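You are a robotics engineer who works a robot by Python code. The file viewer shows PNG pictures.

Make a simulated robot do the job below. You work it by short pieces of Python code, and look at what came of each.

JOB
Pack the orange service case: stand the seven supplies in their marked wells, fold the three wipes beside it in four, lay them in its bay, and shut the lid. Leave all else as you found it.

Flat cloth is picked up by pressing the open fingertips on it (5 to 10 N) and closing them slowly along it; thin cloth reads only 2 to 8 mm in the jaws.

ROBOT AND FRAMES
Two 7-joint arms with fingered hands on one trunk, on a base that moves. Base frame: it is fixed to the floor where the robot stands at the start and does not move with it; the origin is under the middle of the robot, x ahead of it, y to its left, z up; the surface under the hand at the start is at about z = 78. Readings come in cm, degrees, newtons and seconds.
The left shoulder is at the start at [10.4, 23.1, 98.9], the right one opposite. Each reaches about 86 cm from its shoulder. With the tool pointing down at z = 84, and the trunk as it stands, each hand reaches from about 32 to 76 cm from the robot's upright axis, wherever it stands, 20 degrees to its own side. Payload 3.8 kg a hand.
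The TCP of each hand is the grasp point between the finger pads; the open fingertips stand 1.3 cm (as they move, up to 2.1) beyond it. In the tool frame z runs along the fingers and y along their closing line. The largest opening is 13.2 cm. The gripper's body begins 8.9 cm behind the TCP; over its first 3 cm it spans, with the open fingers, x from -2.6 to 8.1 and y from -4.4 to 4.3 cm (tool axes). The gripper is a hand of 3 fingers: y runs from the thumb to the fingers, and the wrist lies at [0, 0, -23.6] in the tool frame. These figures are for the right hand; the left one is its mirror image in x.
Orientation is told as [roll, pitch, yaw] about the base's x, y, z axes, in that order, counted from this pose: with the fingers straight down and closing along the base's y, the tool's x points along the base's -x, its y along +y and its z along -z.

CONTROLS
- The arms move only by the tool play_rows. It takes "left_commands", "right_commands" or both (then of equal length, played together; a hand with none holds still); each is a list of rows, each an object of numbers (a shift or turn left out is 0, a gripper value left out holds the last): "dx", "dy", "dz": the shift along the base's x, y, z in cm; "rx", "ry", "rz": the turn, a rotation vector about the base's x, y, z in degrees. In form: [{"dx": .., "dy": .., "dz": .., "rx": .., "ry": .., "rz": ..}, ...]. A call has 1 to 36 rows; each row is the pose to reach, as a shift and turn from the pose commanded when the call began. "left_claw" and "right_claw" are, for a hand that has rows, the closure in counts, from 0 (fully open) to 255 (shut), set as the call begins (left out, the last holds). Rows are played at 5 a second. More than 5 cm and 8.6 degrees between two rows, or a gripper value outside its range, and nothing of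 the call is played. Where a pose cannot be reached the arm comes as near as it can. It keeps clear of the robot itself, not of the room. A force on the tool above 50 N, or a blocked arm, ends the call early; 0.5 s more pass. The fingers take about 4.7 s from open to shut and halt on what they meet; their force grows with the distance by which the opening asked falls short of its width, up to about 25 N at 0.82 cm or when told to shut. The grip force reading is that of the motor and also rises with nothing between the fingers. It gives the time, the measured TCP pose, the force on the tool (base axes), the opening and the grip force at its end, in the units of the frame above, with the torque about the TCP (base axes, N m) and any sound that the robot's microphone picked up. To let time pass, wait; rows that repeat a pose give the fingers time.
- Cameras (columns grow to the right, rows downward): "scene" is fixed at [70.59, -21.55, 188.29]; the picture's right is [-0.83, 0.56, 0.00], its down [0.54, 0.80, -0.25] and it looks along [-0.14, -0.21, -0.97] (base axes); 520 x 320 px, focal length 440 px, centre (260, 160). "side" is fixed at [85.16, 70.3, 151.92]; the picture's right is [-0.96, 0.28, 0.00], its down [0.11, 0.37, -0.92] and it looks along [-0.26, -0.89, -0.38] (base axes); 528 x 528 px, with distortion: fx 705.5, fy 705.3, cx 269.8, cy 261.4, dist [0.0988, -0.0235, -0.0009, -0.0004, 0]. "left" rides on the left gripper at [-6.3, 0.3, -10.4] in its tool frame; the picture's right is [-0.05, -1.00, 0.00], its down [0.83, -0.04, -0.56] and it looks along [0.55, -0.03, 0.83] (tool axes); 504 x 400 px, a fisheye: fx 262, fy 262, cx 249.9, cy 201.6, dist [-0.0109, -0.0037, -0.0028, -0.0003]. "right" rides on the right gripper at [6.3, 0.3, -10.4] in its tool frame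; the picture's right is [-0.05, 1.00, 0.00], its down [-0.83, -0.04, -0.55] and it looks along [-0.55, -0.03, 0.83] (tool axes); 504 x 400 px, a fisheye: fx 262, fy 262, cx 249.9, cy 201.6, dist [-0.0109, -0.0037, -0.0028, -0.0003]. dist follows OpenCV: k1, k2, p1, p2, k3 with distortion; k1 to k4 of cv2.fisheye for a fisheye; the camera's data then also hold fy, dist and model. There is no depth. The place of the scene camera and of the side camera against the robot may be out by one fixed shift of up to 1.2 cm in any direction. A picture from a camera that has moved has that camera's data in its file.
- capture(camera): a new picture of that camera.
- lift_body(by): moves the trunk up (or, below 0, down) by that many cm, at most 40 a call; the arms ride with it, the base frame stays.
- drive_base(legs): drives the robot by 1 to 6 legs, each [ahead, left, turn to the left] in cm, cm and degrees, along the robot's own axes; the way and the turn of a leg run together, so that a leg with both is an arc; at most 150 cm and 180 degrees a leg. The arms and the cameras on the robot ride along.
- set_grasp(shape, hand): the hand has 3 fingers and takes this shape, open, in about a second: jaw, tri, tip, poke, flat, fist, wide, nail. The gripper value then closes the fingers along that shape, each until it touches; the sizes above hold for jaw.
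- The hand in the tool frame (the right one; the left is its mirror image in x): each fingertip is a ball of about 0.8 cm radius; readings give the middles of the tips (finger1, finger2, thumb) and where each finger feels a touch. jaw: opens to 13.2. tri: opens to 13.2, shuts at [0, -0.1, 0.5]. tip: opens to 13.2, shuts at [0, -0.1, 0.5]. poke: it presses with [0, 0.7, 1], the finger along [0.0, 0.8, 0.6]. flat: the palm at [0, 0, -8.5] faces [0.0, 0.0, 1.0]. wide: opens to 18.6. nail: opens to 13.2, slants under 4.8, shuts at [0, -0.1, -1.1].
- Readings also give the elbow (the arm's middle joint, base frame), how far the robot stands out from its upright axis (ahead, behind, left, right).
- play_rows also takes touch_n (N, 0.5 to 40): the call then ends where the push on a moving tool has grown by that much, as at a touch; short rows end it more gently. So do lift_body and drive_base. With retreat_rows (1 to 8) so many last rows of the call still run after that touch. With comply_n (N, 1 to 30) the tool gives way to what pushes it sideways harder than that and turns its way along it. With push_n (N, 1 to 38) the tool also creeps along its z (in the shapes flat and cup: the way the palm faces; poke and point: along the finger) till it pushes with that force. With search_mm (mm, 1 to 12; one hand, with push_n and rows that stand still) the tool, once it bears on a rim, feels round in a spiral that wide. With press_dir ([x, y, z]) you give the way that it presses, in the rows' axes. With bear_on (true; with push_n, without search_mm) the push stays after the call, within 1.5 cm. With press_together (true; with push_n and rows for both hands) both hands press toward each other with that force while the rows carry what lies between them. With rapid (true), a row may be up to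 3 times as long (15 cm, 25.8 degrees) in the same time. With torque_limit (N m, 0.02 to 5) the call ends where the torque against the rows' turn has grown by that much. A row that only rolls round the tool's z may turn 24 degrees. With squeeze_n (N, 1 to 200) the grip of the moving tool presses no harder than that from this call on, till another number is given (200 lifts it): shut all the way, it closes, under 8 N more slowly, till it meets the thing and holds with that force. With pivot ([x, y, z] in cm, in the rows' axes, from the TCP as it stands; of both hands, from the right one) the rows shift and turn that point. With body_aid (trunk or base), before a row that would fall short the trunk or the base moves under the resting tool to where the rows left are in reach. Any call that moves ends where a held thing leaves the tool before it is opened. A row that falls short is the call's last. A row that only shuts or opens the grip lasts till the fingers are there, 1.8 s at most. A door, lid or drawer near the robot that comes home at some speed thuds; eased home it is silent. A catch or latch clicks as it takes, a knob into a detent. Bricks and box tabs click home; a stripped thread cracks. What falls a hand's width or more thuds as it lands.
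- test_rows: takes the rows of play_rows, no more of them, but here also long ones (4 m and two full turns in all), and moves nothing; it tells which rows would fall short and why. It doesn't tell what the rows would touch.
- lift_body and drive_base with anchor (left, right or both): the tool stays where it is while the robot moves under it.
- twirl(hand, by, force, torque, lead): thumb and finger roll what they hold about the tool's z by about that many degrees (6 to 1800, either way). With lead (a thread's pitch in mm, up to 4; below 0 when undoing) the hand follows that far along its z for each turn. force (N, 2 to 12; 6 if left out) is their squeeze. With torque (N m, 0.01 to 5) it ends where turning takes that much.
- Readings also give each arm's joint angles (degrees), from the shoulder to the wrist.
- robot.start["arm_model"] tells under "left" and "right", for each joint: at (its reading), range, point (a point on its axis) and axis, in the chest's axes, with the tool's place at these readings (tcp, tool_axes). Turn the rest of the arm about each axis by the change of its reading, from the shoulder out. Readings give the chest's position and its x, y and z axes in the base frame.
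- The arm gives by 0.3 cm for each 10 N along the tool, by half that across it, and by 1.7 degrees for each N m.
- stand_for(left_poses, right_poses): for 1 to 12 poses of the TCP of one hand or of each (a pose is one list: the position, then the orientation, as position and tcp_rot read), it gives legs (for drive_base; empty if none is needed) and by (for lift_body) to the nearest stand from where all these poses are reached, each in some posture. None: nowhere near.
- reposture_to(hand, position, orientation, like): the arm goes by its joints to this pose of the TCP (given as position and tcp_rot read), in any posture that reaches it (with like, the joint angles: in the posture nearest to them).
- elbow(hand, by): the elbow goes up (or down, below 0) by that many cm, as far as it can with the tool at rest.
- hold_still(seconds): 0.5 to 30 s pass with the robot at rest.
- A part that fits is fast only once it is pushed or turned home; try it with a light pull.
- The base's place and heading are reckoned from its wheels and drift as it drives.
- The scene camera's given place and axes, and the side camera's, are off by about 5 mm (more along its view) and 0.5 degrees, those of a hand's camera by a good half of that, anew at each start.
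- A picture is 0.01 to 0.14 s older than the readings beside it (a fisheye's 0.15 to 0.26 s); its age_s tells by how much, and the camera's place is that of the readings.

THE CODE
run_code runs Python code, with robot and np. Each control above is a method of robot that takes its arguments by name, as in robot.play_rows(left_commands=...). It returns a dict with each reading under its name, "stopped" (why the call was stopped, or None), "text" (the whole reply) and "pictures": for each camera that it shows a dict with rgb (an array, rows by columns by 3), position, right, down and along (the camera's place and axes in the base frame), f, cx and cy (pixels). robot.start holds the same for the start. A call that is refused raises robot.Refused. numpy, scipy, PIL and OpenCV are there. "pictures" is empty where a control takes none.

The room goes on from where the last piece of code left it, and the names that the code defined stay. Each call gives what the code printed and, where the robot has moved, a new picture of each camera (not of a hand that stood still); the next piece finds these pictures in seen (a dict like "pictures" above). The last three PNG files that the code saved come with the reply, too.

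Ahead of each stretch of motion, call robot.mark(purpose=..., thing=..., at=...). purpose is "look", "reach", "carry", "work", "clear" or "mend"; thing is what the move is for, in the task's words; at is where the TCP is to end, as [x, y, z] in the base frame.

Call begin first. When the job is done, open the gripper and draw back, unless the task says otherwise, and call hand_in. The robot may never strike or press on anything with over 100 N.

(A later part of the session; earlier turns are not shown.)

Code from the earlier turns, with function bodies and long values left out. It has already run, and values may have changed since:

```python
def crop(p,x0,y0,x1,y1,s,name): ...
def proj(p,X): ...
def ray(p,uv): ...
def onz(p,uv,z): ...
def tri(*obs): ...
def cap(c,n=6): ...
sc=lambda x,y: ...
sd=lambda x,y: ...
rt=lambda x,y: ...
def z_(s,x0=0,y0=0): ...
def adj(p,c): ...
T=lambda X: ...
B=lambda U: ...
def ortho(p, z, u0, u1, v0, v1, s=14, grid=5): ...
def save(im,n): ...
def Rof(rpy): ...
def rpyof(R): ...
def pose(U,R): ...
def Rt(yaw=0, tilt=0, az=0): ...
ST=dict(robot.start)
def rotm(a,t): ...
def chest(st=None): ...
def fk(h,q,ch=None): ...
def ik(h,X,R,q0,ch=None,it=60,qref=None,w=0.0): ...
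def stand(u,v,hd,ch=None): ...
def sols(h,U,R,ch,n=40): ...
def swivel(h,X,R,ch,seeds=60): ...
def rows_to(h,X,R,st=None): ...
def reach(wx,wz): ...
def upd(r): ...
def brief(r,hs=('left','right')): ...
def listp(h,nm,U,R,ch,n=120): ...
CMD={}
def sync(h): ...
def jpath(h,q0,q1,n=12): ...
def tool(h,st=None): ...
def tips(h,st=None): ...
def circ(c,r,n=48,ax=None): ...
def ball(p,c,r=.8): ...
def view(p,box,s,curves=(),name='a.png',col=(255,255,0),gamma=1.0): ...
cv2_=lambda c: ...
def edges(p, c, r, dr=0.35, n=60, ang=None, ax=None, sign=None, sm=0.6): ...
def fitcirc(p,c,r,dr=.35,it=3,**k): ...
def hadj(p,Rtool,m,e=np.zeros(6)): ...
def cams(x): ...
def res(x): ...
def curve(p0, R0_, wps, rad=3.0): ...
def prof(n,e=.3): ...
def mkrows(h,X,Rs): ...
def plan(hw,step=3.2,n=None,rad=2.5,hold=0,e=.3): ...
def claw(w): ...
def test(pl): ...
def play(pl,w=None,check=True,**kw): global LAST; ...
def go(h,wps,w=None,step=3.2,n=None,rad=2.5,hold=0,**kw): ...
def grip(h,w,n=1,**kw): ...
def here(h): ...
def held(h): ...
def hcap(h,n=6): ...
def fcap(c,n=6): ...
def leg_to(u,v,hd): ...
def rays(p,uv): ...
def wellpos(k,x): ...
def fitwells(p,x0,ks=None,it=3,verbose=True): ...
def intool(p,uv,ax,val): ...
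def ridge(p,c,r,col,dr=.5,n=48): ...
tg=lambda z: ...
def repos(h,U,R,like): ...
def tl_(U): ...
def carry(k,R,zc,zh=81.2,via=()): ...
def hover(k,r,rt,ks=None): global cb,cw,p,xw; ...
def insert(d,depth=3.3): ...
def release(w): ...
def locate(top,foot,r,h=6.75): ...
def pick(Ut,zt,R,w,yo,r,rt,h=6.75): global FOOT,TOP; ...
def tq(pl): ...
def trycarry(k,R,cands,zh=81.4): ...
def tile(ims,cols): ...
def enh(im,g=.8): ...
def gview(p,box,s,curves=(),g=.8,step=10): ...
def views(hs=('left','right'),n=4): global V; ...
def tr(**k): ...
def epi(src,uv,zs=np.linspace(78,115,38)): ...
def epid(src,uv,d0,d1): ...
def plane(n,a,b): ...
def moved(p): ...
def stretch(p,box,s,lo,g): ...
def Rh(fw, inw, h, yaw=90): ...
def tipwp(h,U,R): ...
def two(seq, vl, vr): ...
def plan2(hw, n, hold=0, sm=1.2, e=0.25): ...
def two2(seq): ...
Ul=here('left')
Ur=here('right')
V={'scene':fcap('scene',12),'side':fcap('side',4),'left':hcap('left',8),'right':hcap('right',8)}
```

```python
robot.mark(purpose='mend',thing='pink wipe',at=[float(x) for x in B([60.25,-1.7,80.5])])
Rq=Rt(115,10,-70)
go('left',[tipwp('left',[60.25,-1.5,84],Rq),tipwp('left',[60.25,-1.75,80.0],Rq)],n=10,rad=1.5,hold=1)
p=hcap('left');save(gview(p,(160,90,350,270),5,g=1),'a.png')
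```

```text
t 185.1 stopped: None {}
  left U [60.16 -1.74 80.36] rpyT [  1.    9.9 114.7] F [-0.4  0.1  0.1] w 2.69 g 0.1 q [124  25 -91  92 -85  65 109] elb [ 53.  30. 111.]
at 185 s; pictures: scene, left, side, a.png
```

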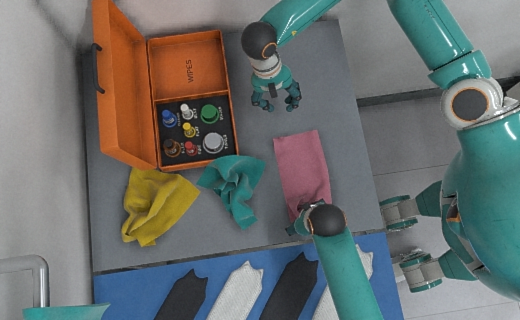

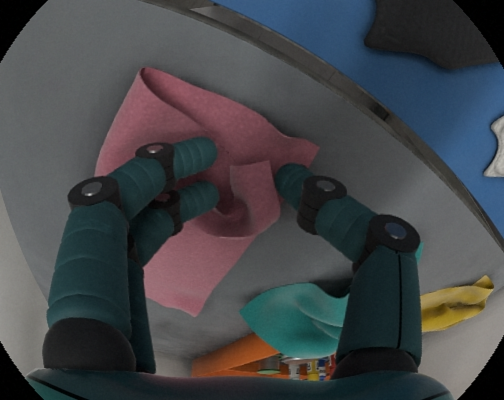

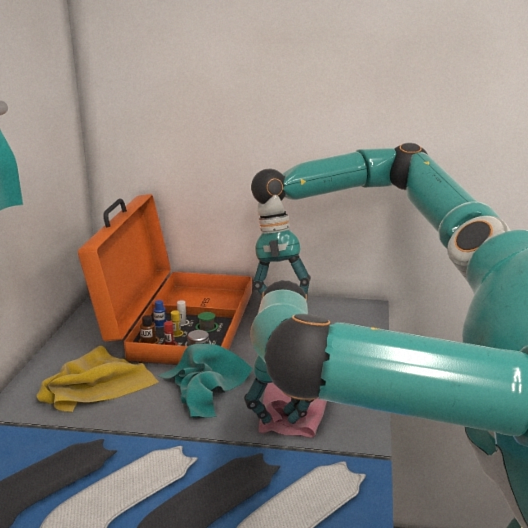

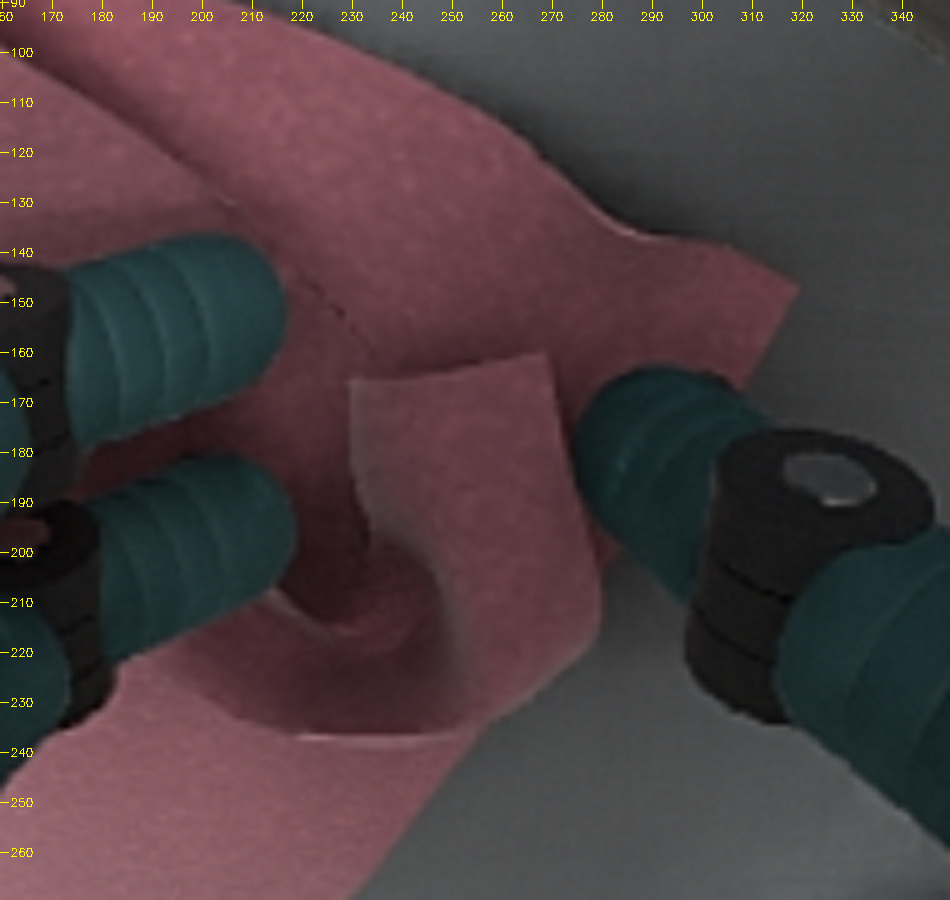

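```python
grip('left',0,n=2,squeeze_n=10);print(ST['left_fingertips'])
Rq2=Rt(85,15,-100)
go('left',[tipwp('left',[61.8,-.6,80.6],Rt(100,12,-85)),tipwp('left',[63.2,.5,80.1],Rq2)],n=10,rad=.5,hold=1)
views();save(gview(V['left'],(110,50,380,290),4,g=1,step=20),'a.png');save(ortho(V['scene'],78.3,46,70,-28,8,26,2),'c.png');save(gview(V['right'],(200,200,330,310),7,g=1),'b.png')
```

```text
t 187.3 stopped: None {}
  left U [60.17 -1.72 80.39] rpyT [  1.    9.9 114.7] F [-0.2 -0.3  0.3] w 0.0 g 9.6 q [124  25 -91  92 -85  65 109] elb [ 53.  30. 111.]
[[-1.2, 0.12, 0.49], [1.23, 0.31, 0.61], [-0.03, -0.54, 0.51]]
t 189.6 stopped: None {}
  left U [63.12  0.59 80.51] rpyT [ 1.2 15.1 85.2] F [-0.3 -0.1  0.1] w 0.0 g 9.7 q [117  30 -85  85 -79  66  66] elb [ 53.  34. 108.]
at 190 s; pictures: scene, left, side, a.png, c.png, b.png
```

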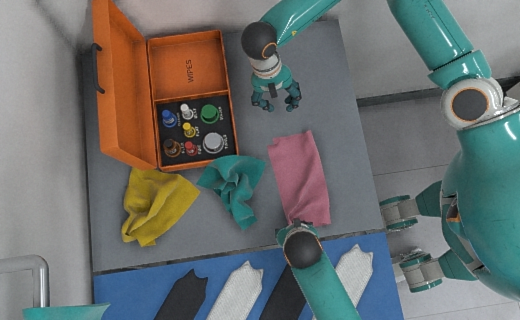

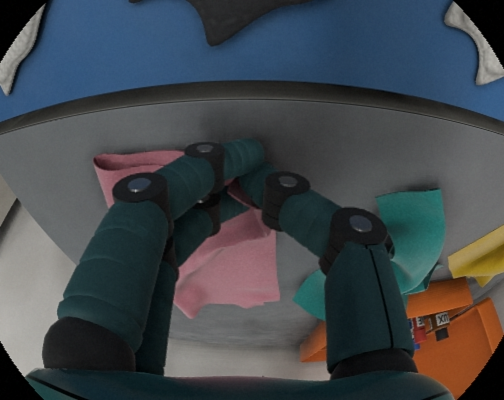

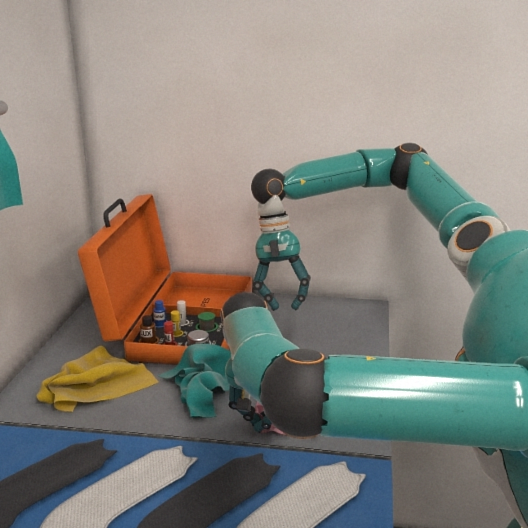

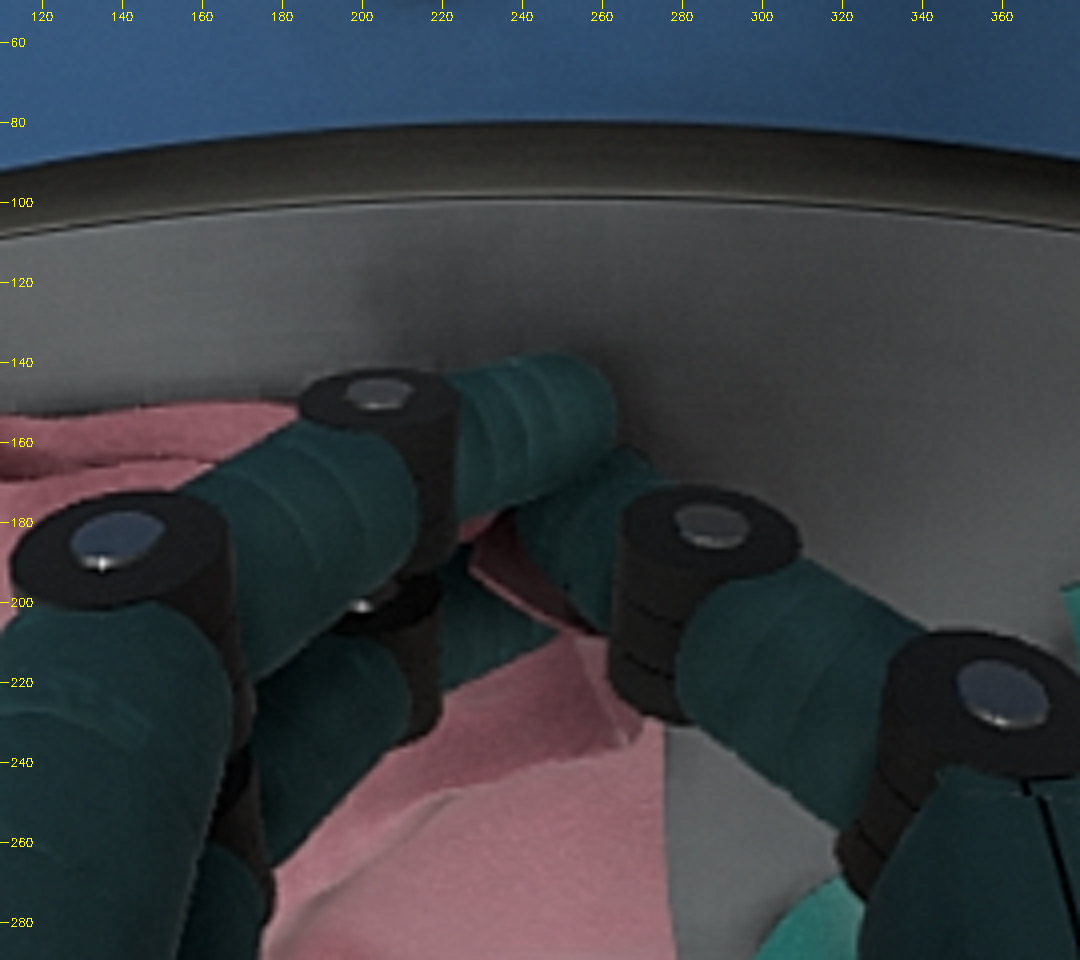

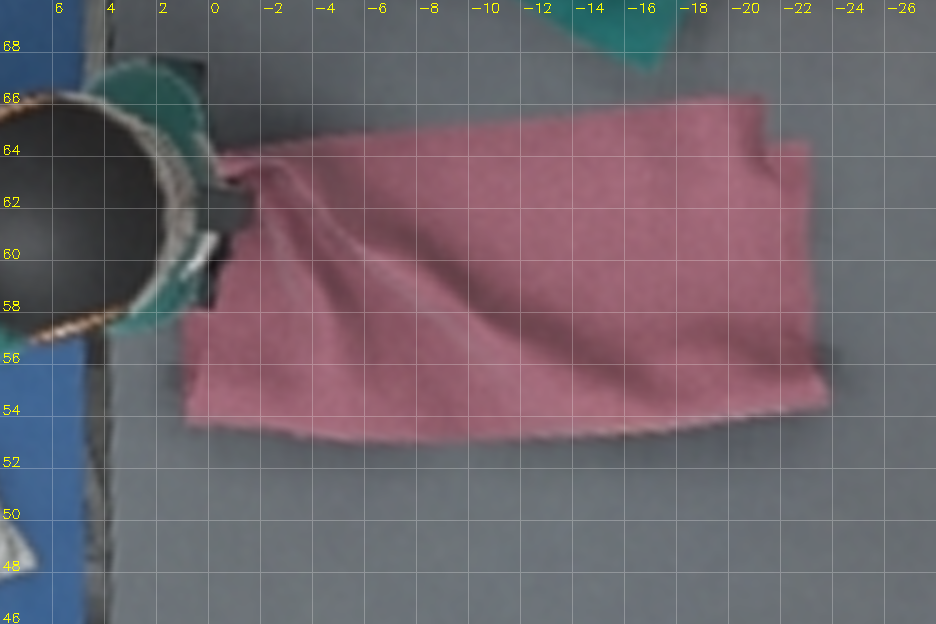

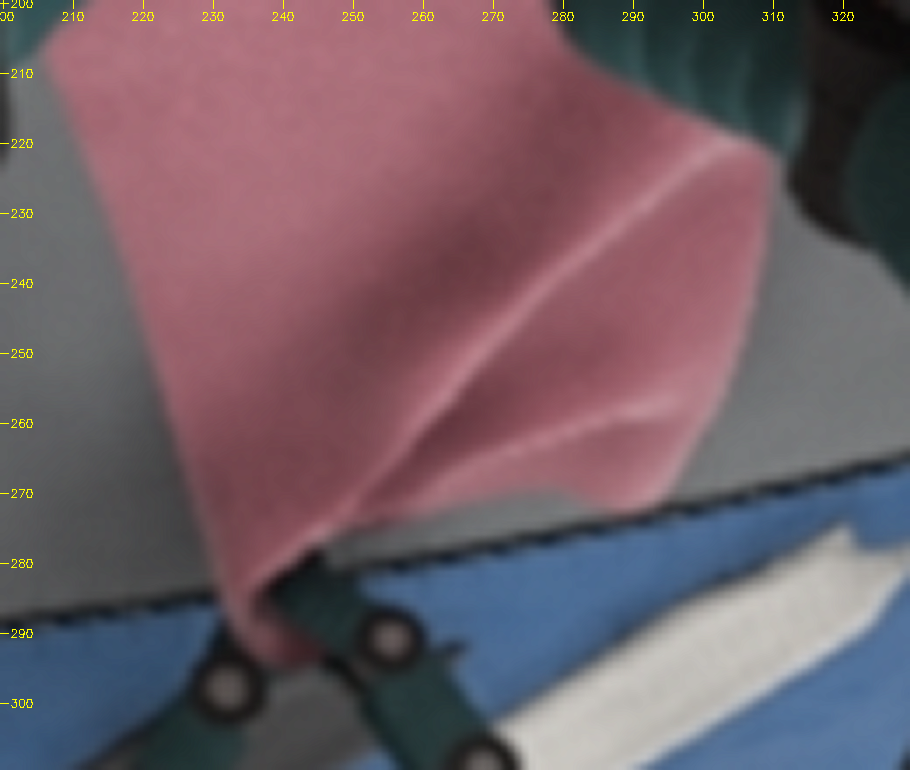

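```python
for h in('left','right'): print(h,T(ST[h+'_position']),here(h),ST[h+'_width'],ST[h+'_grip_force'],ST[h+'_shape'])
views(n=8)
save(ortho(V['scene'],78.3,46,70,-28,8,26,2),'c.png');save(tile([gview(V['left'],(80,120,340,330),3,g=1,step=20),gview(V['right'],(180,110,350,310),3.3,g=1,step=20)],2),'a.png');save(gview(V['side'],(215,370,320,445),9,g=1),'b.png')
```

```text
left [63.12  0.59 80.51] [63.22  0.63 80.58] 0.0 9.7 tri
right [ 61.95 -27.98  88.78] [ 61.96 -27.99  88.72] 2.66 0.0 tri
at 190 s; pictures: c.png, a.png, b.png
```

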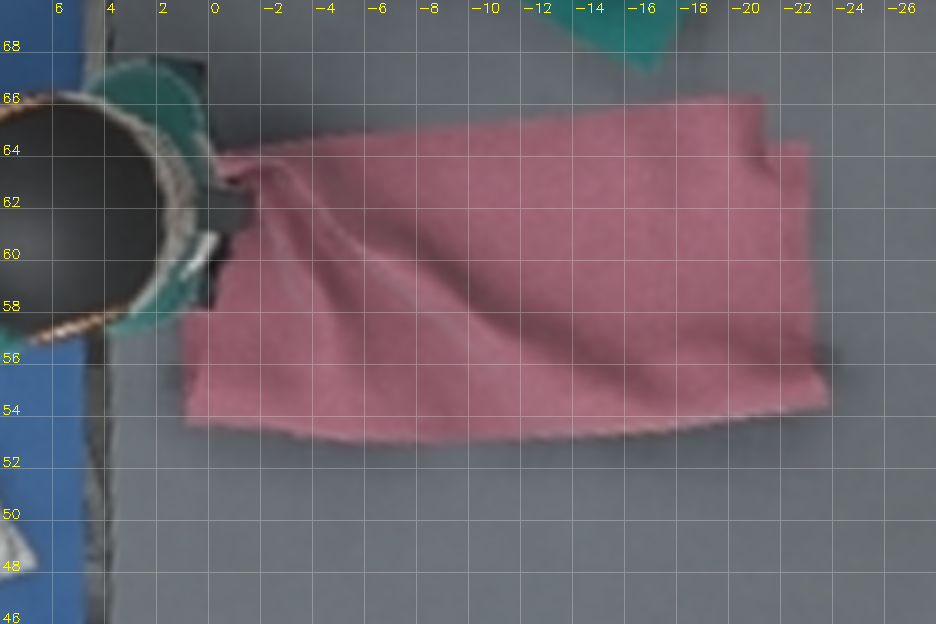

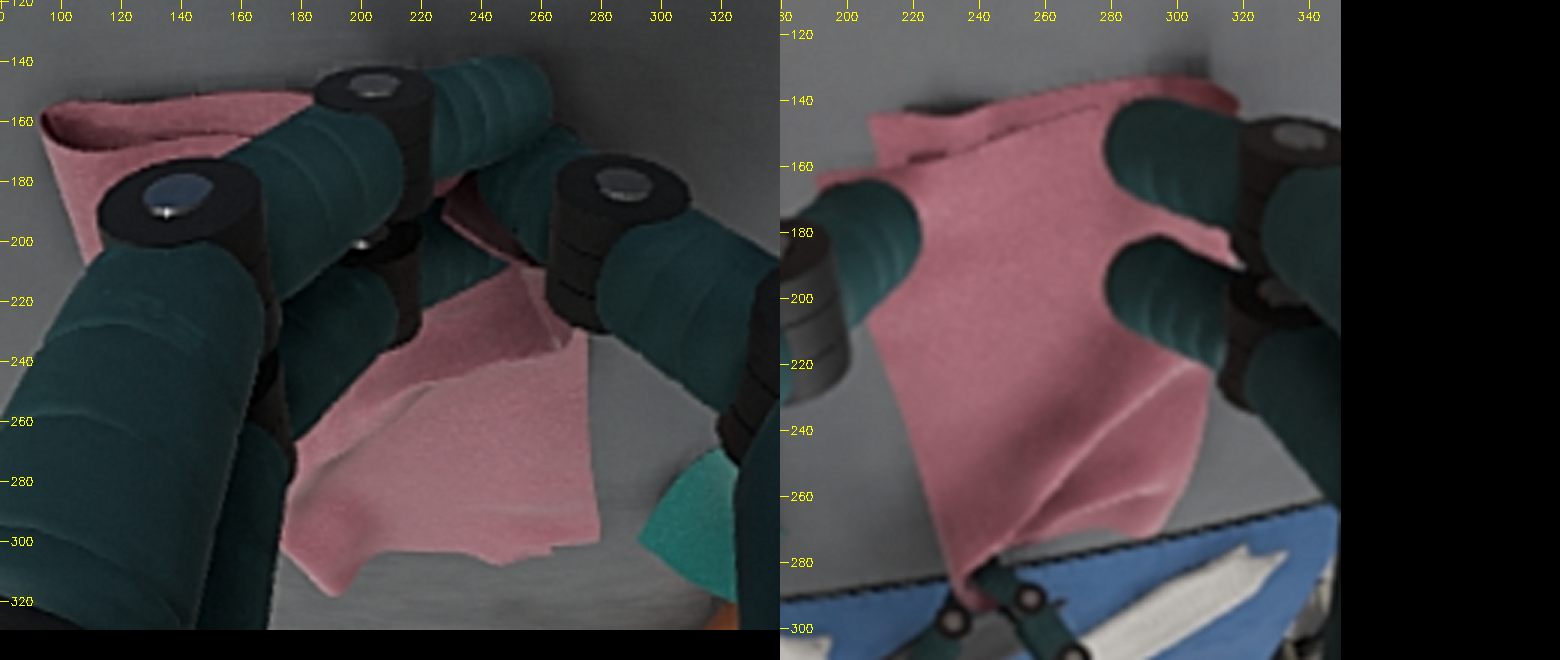

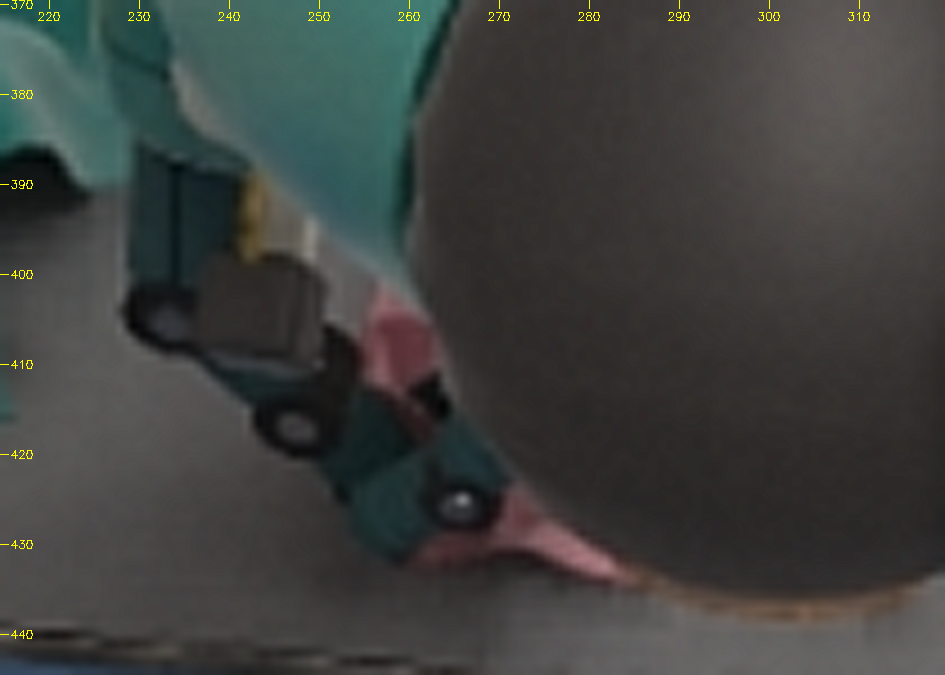

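```python
robot.mark(purpose='mend',thing='pink wipe',at=[float(x) for x in B([59.9,-20.4,79.8])])
Rv=Rt(90)
play(plan2({'left':[tipwp('left',[62.7,-.6,80.0],CMD['left'][1])],'right':[([61.5,-18.6,81.2],Rv)]},9))
r=go('right',[([61.5,-18.6,79.0],Rv)],n=6,touch_n=1.5);print(r.get('right_touch'))
U=here('right')
r=go('right',[(U+[-1.7,-1.8,0],Rv)],n=8,push_n=2);print(r.get('right_touch'))
views(n=6);save(ortho(V['scene'],78.3,46,70,-28,8,26,2),'c.png');save(tile([gview(V['left'],(80,120,340,330),2.6,g=1,step=20),gview(V['right'],(100,60,420,330),2.2,g=1,step=20)],2),'a.png')
```

```text
t 191.8 stopped: None {}
  left U [62.7  -0.51 80.37] rpyT [ 1.3 15.  85.3] F [-0.   0.3  0.2] w 0.0 g 9.8 q [118  28 -85  85 -80  66  67] elb [ 53.  33. 108.]
  right U [ 61.48 -18.56  81.24] rpyT [ 0.  -0.4 90.2] F [ 0.3 -0.1 -0.1] w 2.66 g 0.0 q [ 83  90 -59 122 -89  82  61] elb [ 45. -43. 109.]
t 193.7 stopped: stopped in row 6 (right hand): the force on the tool changed by as much as was asked; the commanded pose now lies on the row's line, as far along as the tool got {}
  right U [ 61.47 -18.51  79.39] rpyT [ 0.  -0.5 90.2] F [ 0.2 -0.2  0.9] w 2.68 g 0.1 q [ 81  89 -60 122 -91  80  62] elb [ 45. -43. 108.]
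None
t 195.8 stopped: None {}
  right U [ 59.83 -20.42  79.37] rpyT [ 0.1  0.3 89.7] F [0.7 0.6 1.6] w 2.5 g 0.1 q [ 79  93 -59 125 -91  78  61] elb [ 43. -44. 109.]
None
at 196 s; pictures: scene, right, left, side, c.png, a.png
```

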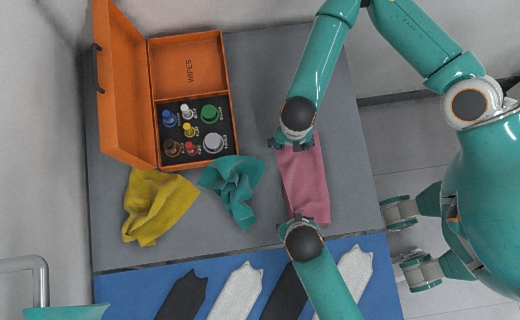

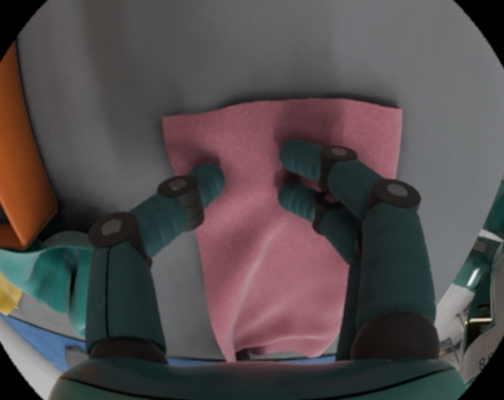

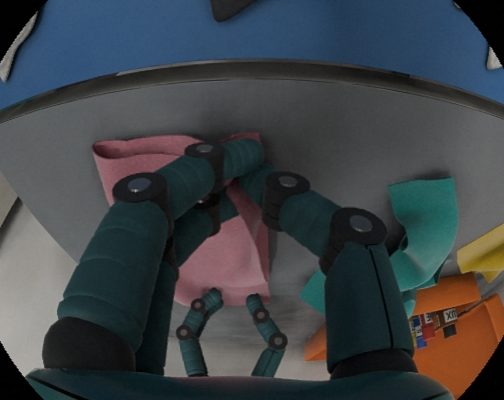

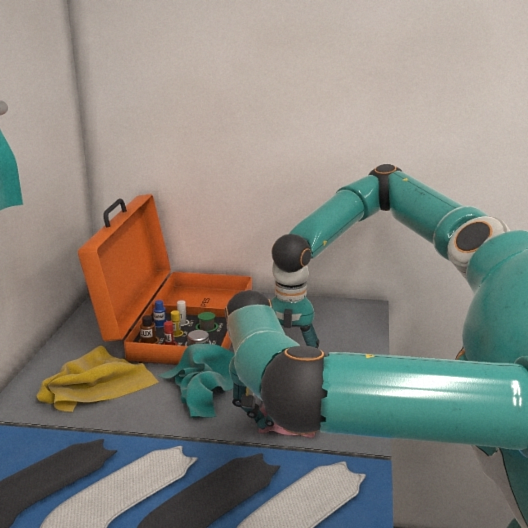

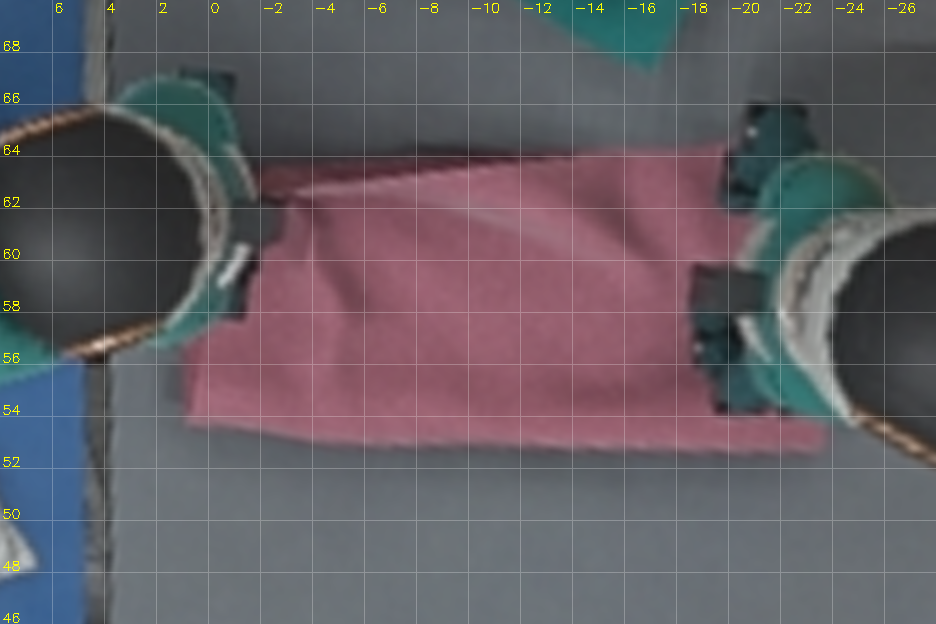

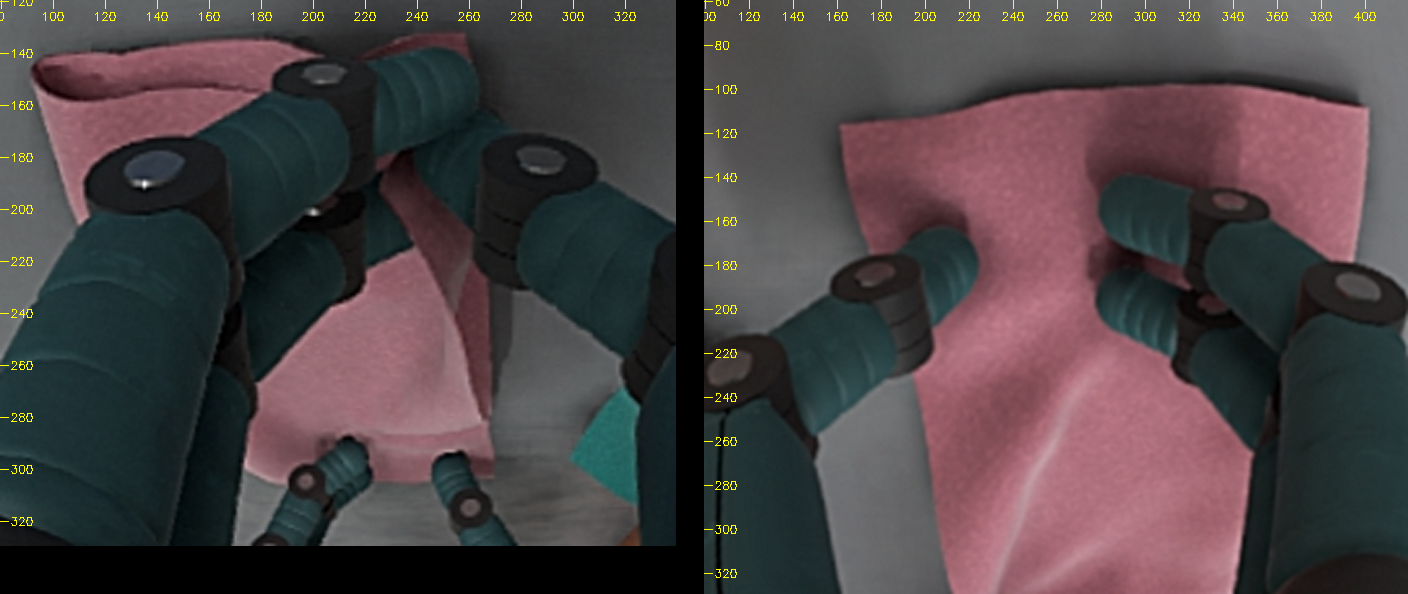

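```python
import inspect
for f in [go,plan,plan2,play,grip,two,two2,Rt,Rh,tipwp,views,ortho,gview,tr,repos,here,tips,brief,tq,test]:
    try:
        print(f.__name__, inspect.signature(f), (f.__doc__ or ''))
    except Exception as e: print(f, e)
V=views(n=3)
save(ortho(V['scene'],78,40,115,-58,8,12,True),'a.png')
save(V['side']['rgb'],'b.png')
save(tile([V['left']['rgb'],V['right']['rgb']],2),'c.png')
print(here('left'),here('right'))
```

```text
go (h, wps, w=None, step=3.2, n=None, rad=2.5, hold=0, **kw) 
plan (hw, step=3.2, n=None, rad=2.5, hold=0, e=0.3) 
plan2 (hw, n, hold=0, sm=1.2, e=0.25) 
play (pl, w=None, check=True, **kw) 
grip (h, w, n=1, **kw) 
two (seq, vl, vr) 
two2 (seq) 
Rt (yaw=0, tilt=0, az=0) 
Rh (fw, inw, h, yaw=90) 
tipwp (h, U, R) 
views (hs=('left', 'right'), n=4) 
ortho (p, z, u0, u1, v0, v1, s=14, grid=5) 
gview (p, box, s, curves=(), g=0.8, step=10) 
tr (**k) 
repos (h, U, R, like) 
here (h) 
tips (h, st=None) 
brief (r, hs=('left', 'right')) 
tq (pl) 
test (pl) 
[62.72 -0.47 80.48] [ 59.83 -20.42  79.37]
at 196 s; pictures: a.png, b.png, c.png
```

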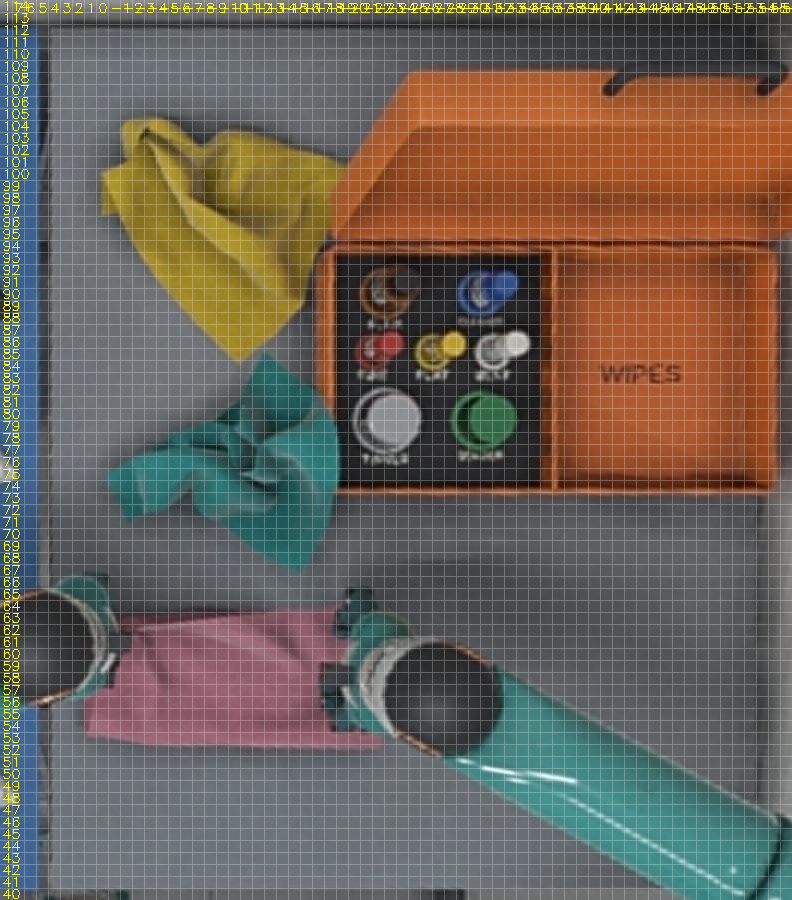

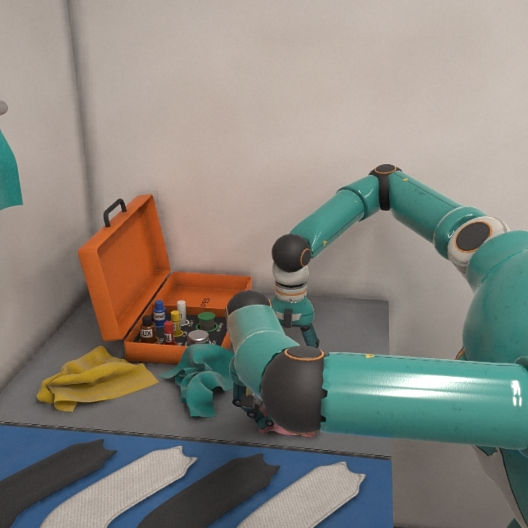

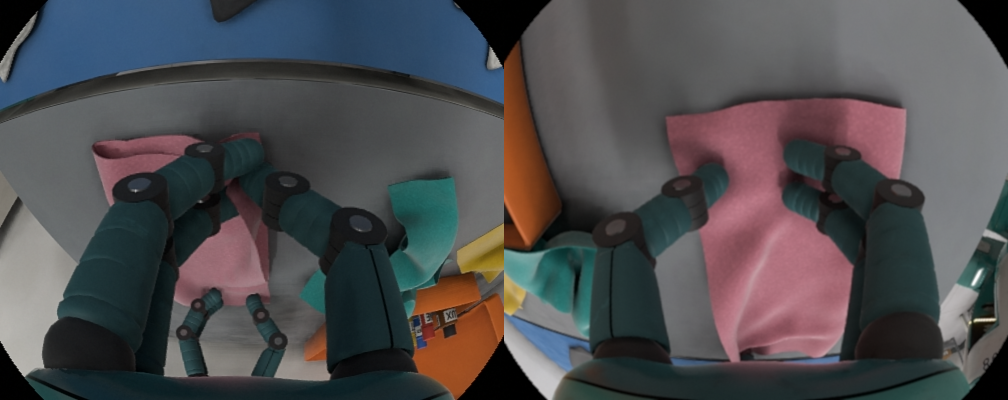

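```python
save(gview(V['left'],(70,100,310,330),4,(),0.7,20),'a.png')
save(gview(V['right'],(140,80,420,370),3,(),0.7,20),'b.png')
print(tips('left')); print(tips('right'))
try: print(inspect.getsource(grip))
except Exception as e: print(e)
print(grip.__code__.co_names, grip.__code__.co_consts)
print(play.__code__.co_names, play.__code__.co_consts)
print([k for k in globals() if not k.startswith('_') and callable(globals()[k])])
```

```text
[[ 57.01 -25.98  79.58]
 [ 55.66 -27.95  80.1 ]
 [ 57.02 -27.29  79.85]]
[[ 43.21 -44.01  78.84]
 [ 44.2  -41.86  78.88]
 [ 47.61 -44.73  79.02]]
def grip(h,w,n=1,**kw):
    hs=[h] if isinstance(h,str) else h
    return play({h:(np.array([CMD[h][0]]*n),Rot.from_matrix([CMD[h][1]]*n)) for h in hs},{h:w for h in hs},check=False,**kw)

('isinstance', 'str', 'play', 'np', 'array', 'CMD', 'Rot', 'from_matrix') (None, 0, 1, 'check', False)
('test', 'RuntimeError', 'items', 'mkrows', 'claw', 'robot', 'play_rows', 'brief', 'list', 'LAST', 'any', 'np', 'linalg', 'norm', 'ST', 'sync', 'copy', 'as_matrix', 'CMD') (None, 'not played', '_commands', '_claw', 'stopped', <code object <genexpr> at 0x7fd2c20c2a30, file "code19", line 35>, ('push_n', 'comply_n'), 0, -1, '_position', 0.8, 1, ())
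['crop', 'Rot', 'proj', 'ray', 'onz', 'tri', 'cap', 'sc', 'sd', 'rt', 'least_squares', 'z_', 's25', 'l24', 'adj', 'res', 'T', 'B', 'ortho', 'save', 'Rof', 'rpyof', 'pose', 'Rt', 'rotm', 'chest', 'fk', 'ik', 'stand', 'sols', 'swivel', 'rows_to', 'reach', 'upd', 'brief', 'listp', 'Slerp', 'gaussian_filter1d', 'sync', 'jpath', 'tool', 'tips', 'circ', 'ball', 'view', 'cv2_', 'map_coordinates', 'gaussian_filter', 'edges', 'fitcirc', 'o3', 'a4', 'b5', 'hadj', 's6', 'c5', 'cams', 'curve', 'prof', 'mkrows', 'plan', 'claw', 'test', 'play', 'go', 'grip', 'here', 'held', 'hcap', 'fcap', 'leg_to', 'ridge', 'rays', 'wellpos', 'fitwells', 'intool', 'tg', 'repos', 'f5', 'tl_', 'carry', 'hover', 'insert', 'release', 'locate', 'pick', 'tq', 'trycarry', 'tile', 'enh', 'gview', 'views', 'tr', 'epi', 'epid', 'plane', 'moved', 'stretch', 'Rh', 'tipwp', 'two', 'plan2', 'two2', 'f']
at 196 s; pictures: a.png, b.png
```

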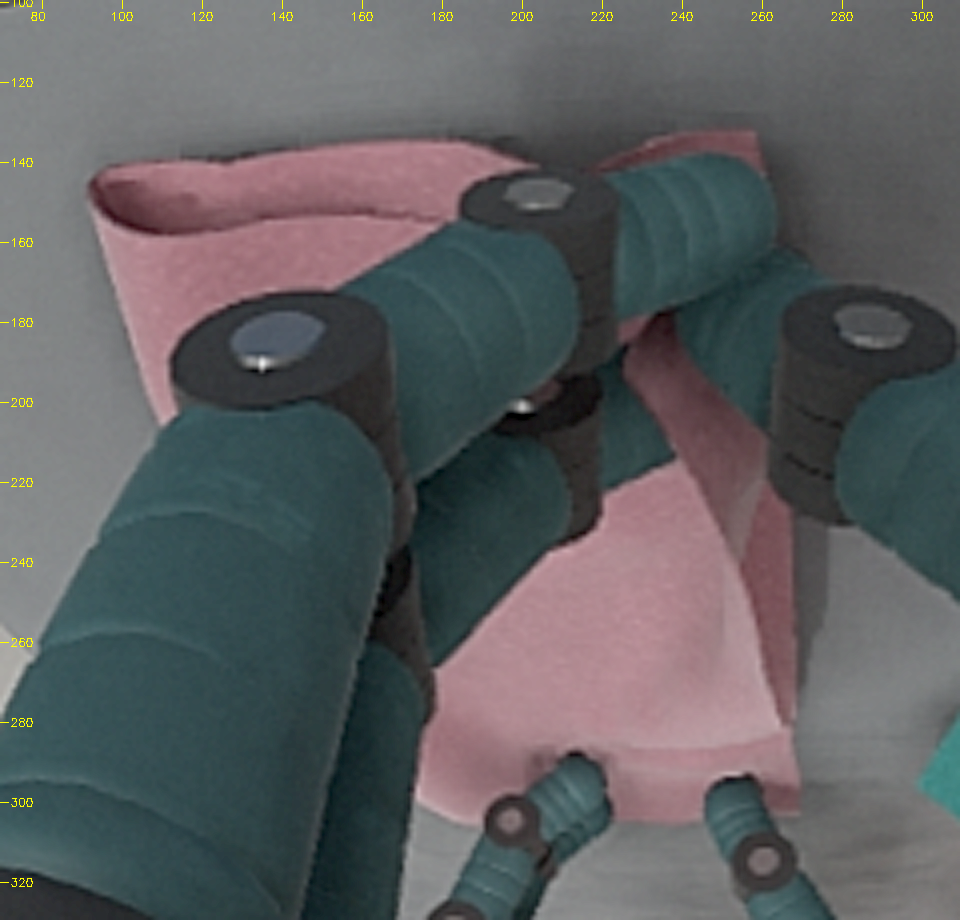

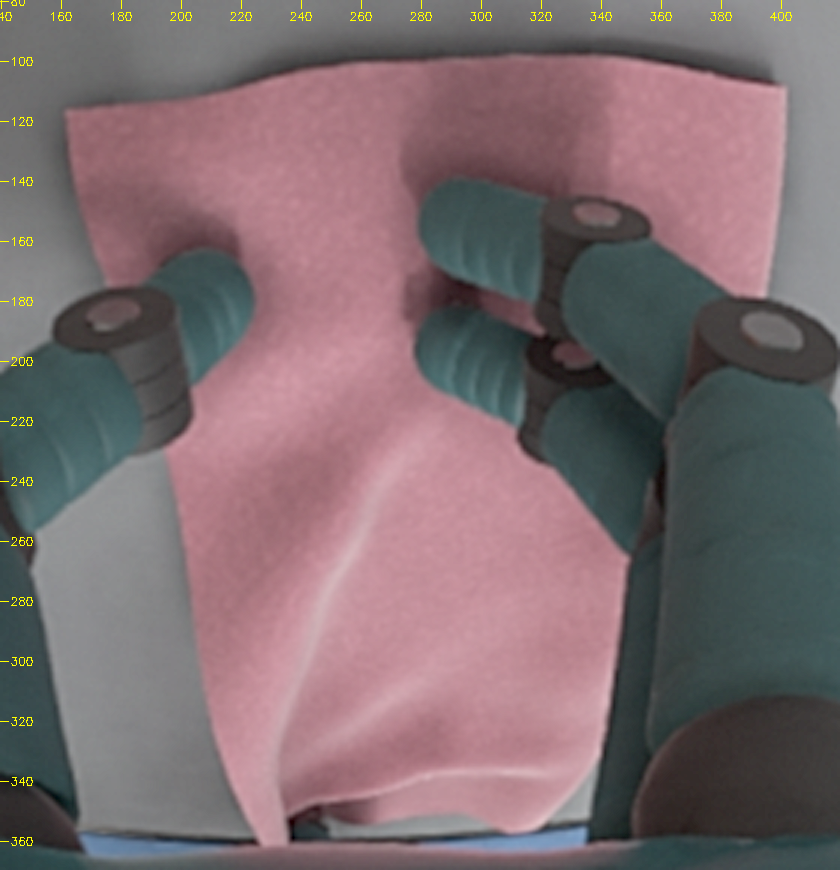

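```python
robot.mark(purpose='clear',thing='pink wipe',at=[float(x) for x in B([61,8,88])])
grip('left',2.6,n=3)
r=go('left',[([63.2,2.2,81.3],None),([62.5,5.5,84.5],None),([61,8,88],Rt(85,15,-100))],step=2.5)
robot.mark(purpose='reach',thing='pink wipe',at=[float(x) for x in B([58.5,-11.2,79.4])])
pl=plan({'right':[([59.8,-20.2,82.5],Rt(88)),([58.8,-14,84.5],Rt(25)),([58.5,-11.2,83.5],Rt(3))]},step=2.5)
print(tq(pl))
r=play(pl,{'right':4.5})
V=views(n=3)
save(ortho(V['scene'],78,45,75,-30,8,22,5),'a.png')
save(tile([V['left']['rgb'],V['right']['rgb']],2),'b.png')
save(ortho(V['right'],78.1,45,75,-30,8,22,5),'c.png')
```

```text
t 197.2 stopped: None {}
  left U [62.7  -0.49 80.37] rpyT [ 1.3 15.  85.3] F [-0.2  0.5  0.1] w 2.54 g 0.1 q [118  28 -85  85 -80  66  67] elb [ 53.  33. 108.]
t 199.1 stopped: None {}
  left U [60.98  8.02 87.98] rpyT [ 1.2 15.1 85.3] F [-0.4  0.3  0. ] w 2.54 g 0.1 q [121  46 -81 100 -74  72  66] elb [ 50.  42. 113.]
True
t 204.4 stopped: None {}
  right U [ 58.47 -11.13  83.47] rpyT [ 0.1 -0.1  3.3] F [ 0.5 -0.5  0. ] w 4.49 g 0.1 q [ 90  80 -57 128 -89  89 165] elb [ 49. -40. 107.]
at 204 s; pictures: scene, right, left, side, a.png, b.png, c.png
```

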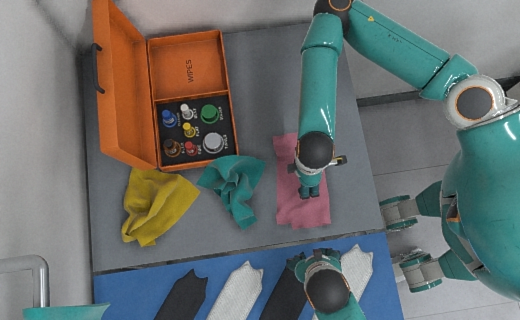

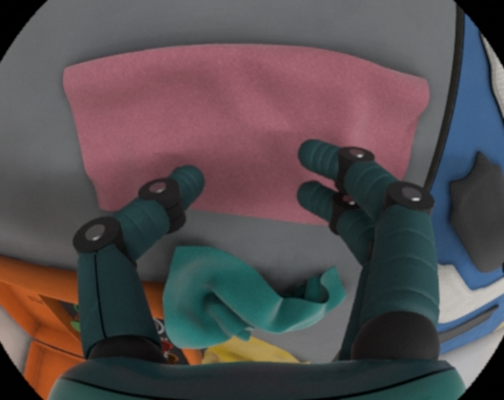

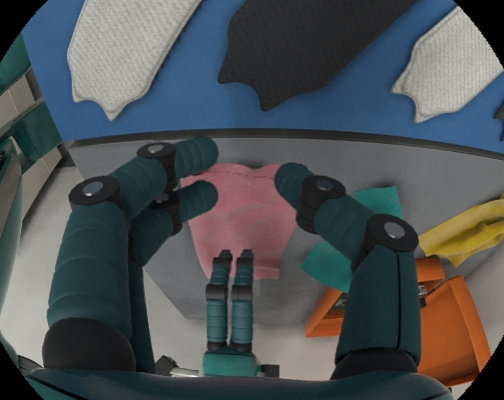

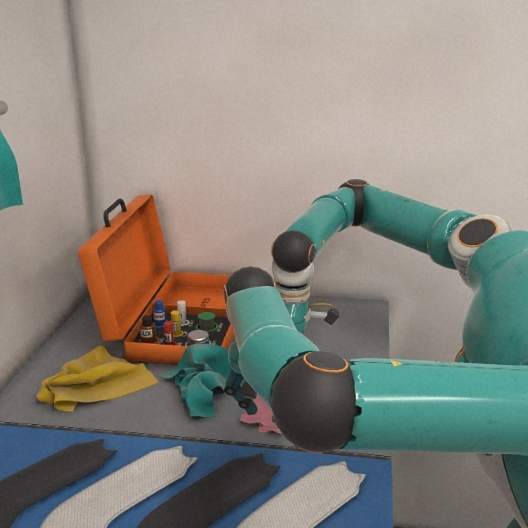

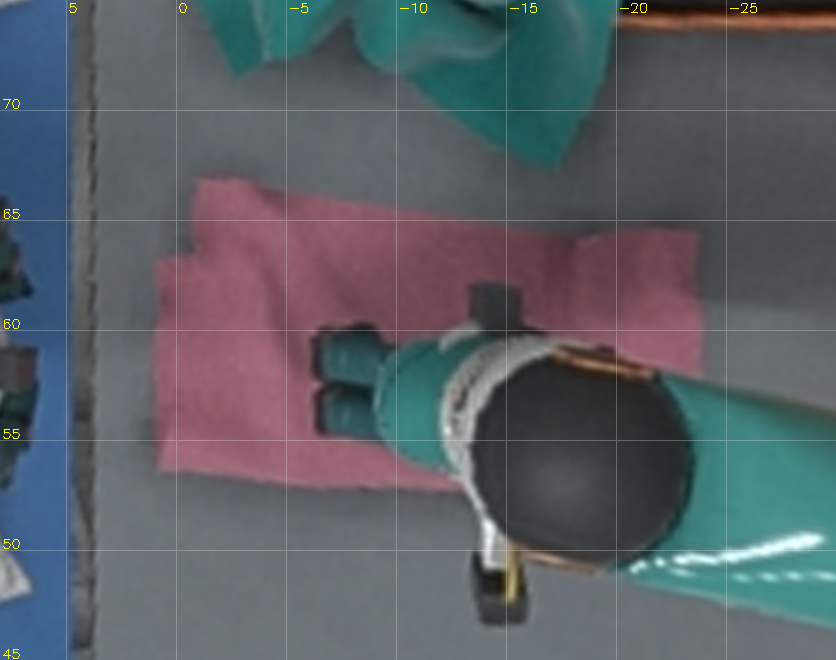

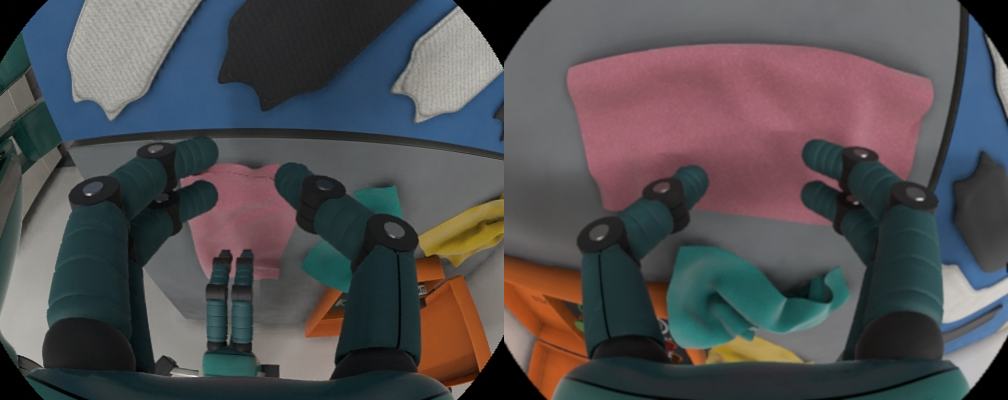

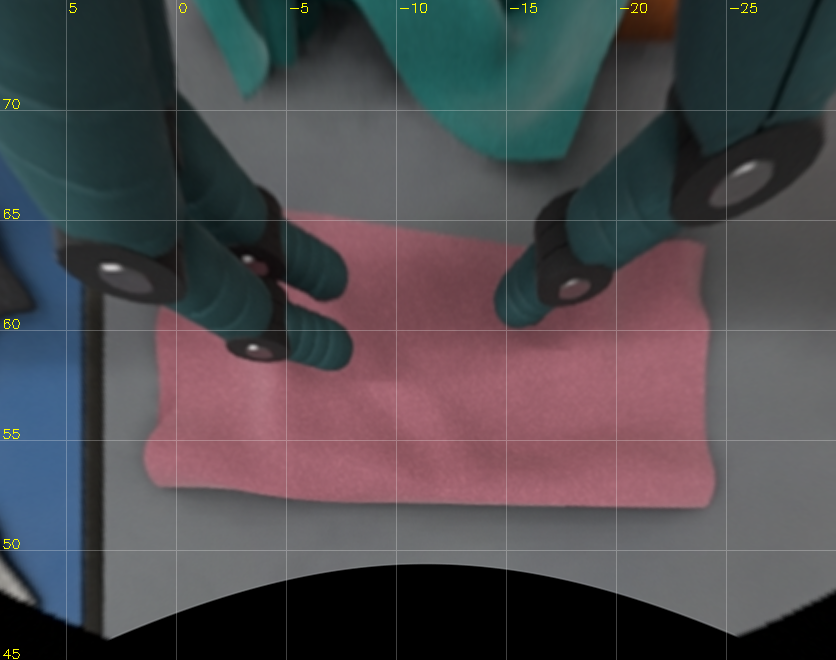

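```python
robot.mark(purpose='work',thing='pink wipe (square the first fold)',at=[float(x) for x in B([56.4,-4.5,79.4])])
r=go('right',[([58.7,-6.5,82.3],Rt(3)),([58.8,-5.0,80.4],Rt(3))],step=2.5)
r=go('right',[([58.8,-5.0,79.0],Rt(3))],n=4,touch_n=1.5)
p=here('right')
r=go('right',[(p+np.array([-2.4,0.6,0]),Rt(10))],n=6,push_n=2)
V=views(n=3)
save(ortho(V['scene'],78,45,75,-30,8,22,5),'a.png')
save(tile([V['left']['rgb'],V['right']['rgb']],2),'b.png')
save(ortho(V['left'],78.1,45,75,-30,8,22,5),'c.png')
```

```text
t 205.5 stopped: None {}
  right U [58.71 -5.   80.36] rpyT [ 0.1 -0.1  3.3] F [ 0.4 -0.1  0.2] w 4.49 g 0.1 q [ 92  67 -63 124 -95  90 172] elb [ 53. -34. 104.]
t 206.8 stopped: stopped in row 4 (right hand): the force on the tool changed by as much as was asked; the commanded pose now lies on the row's line, as far along as the tool got {}
  right U [58.75 -4.92 79.47] rpyT [ 0.3 -0.2  3.4] F [ 0.5 -0.3  1. ] w 4.52 g 0.1 q [ 91  66 -63 124 -97  90 172] elb [ 53. -34. 104.]
t 208.5 stopped: None {}
  right U [56.35 -4.33 79.49] rpyT [0.  0.  9.8] F [ 1.8 -1.2  3.4] w 4.45 g 0.1 q [ 91  66 -63 128 -97  90 170] elb [ 54. -34. 103.]
at 209 s; pictures: scene, right, side, a.png, b.png, c.png
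```

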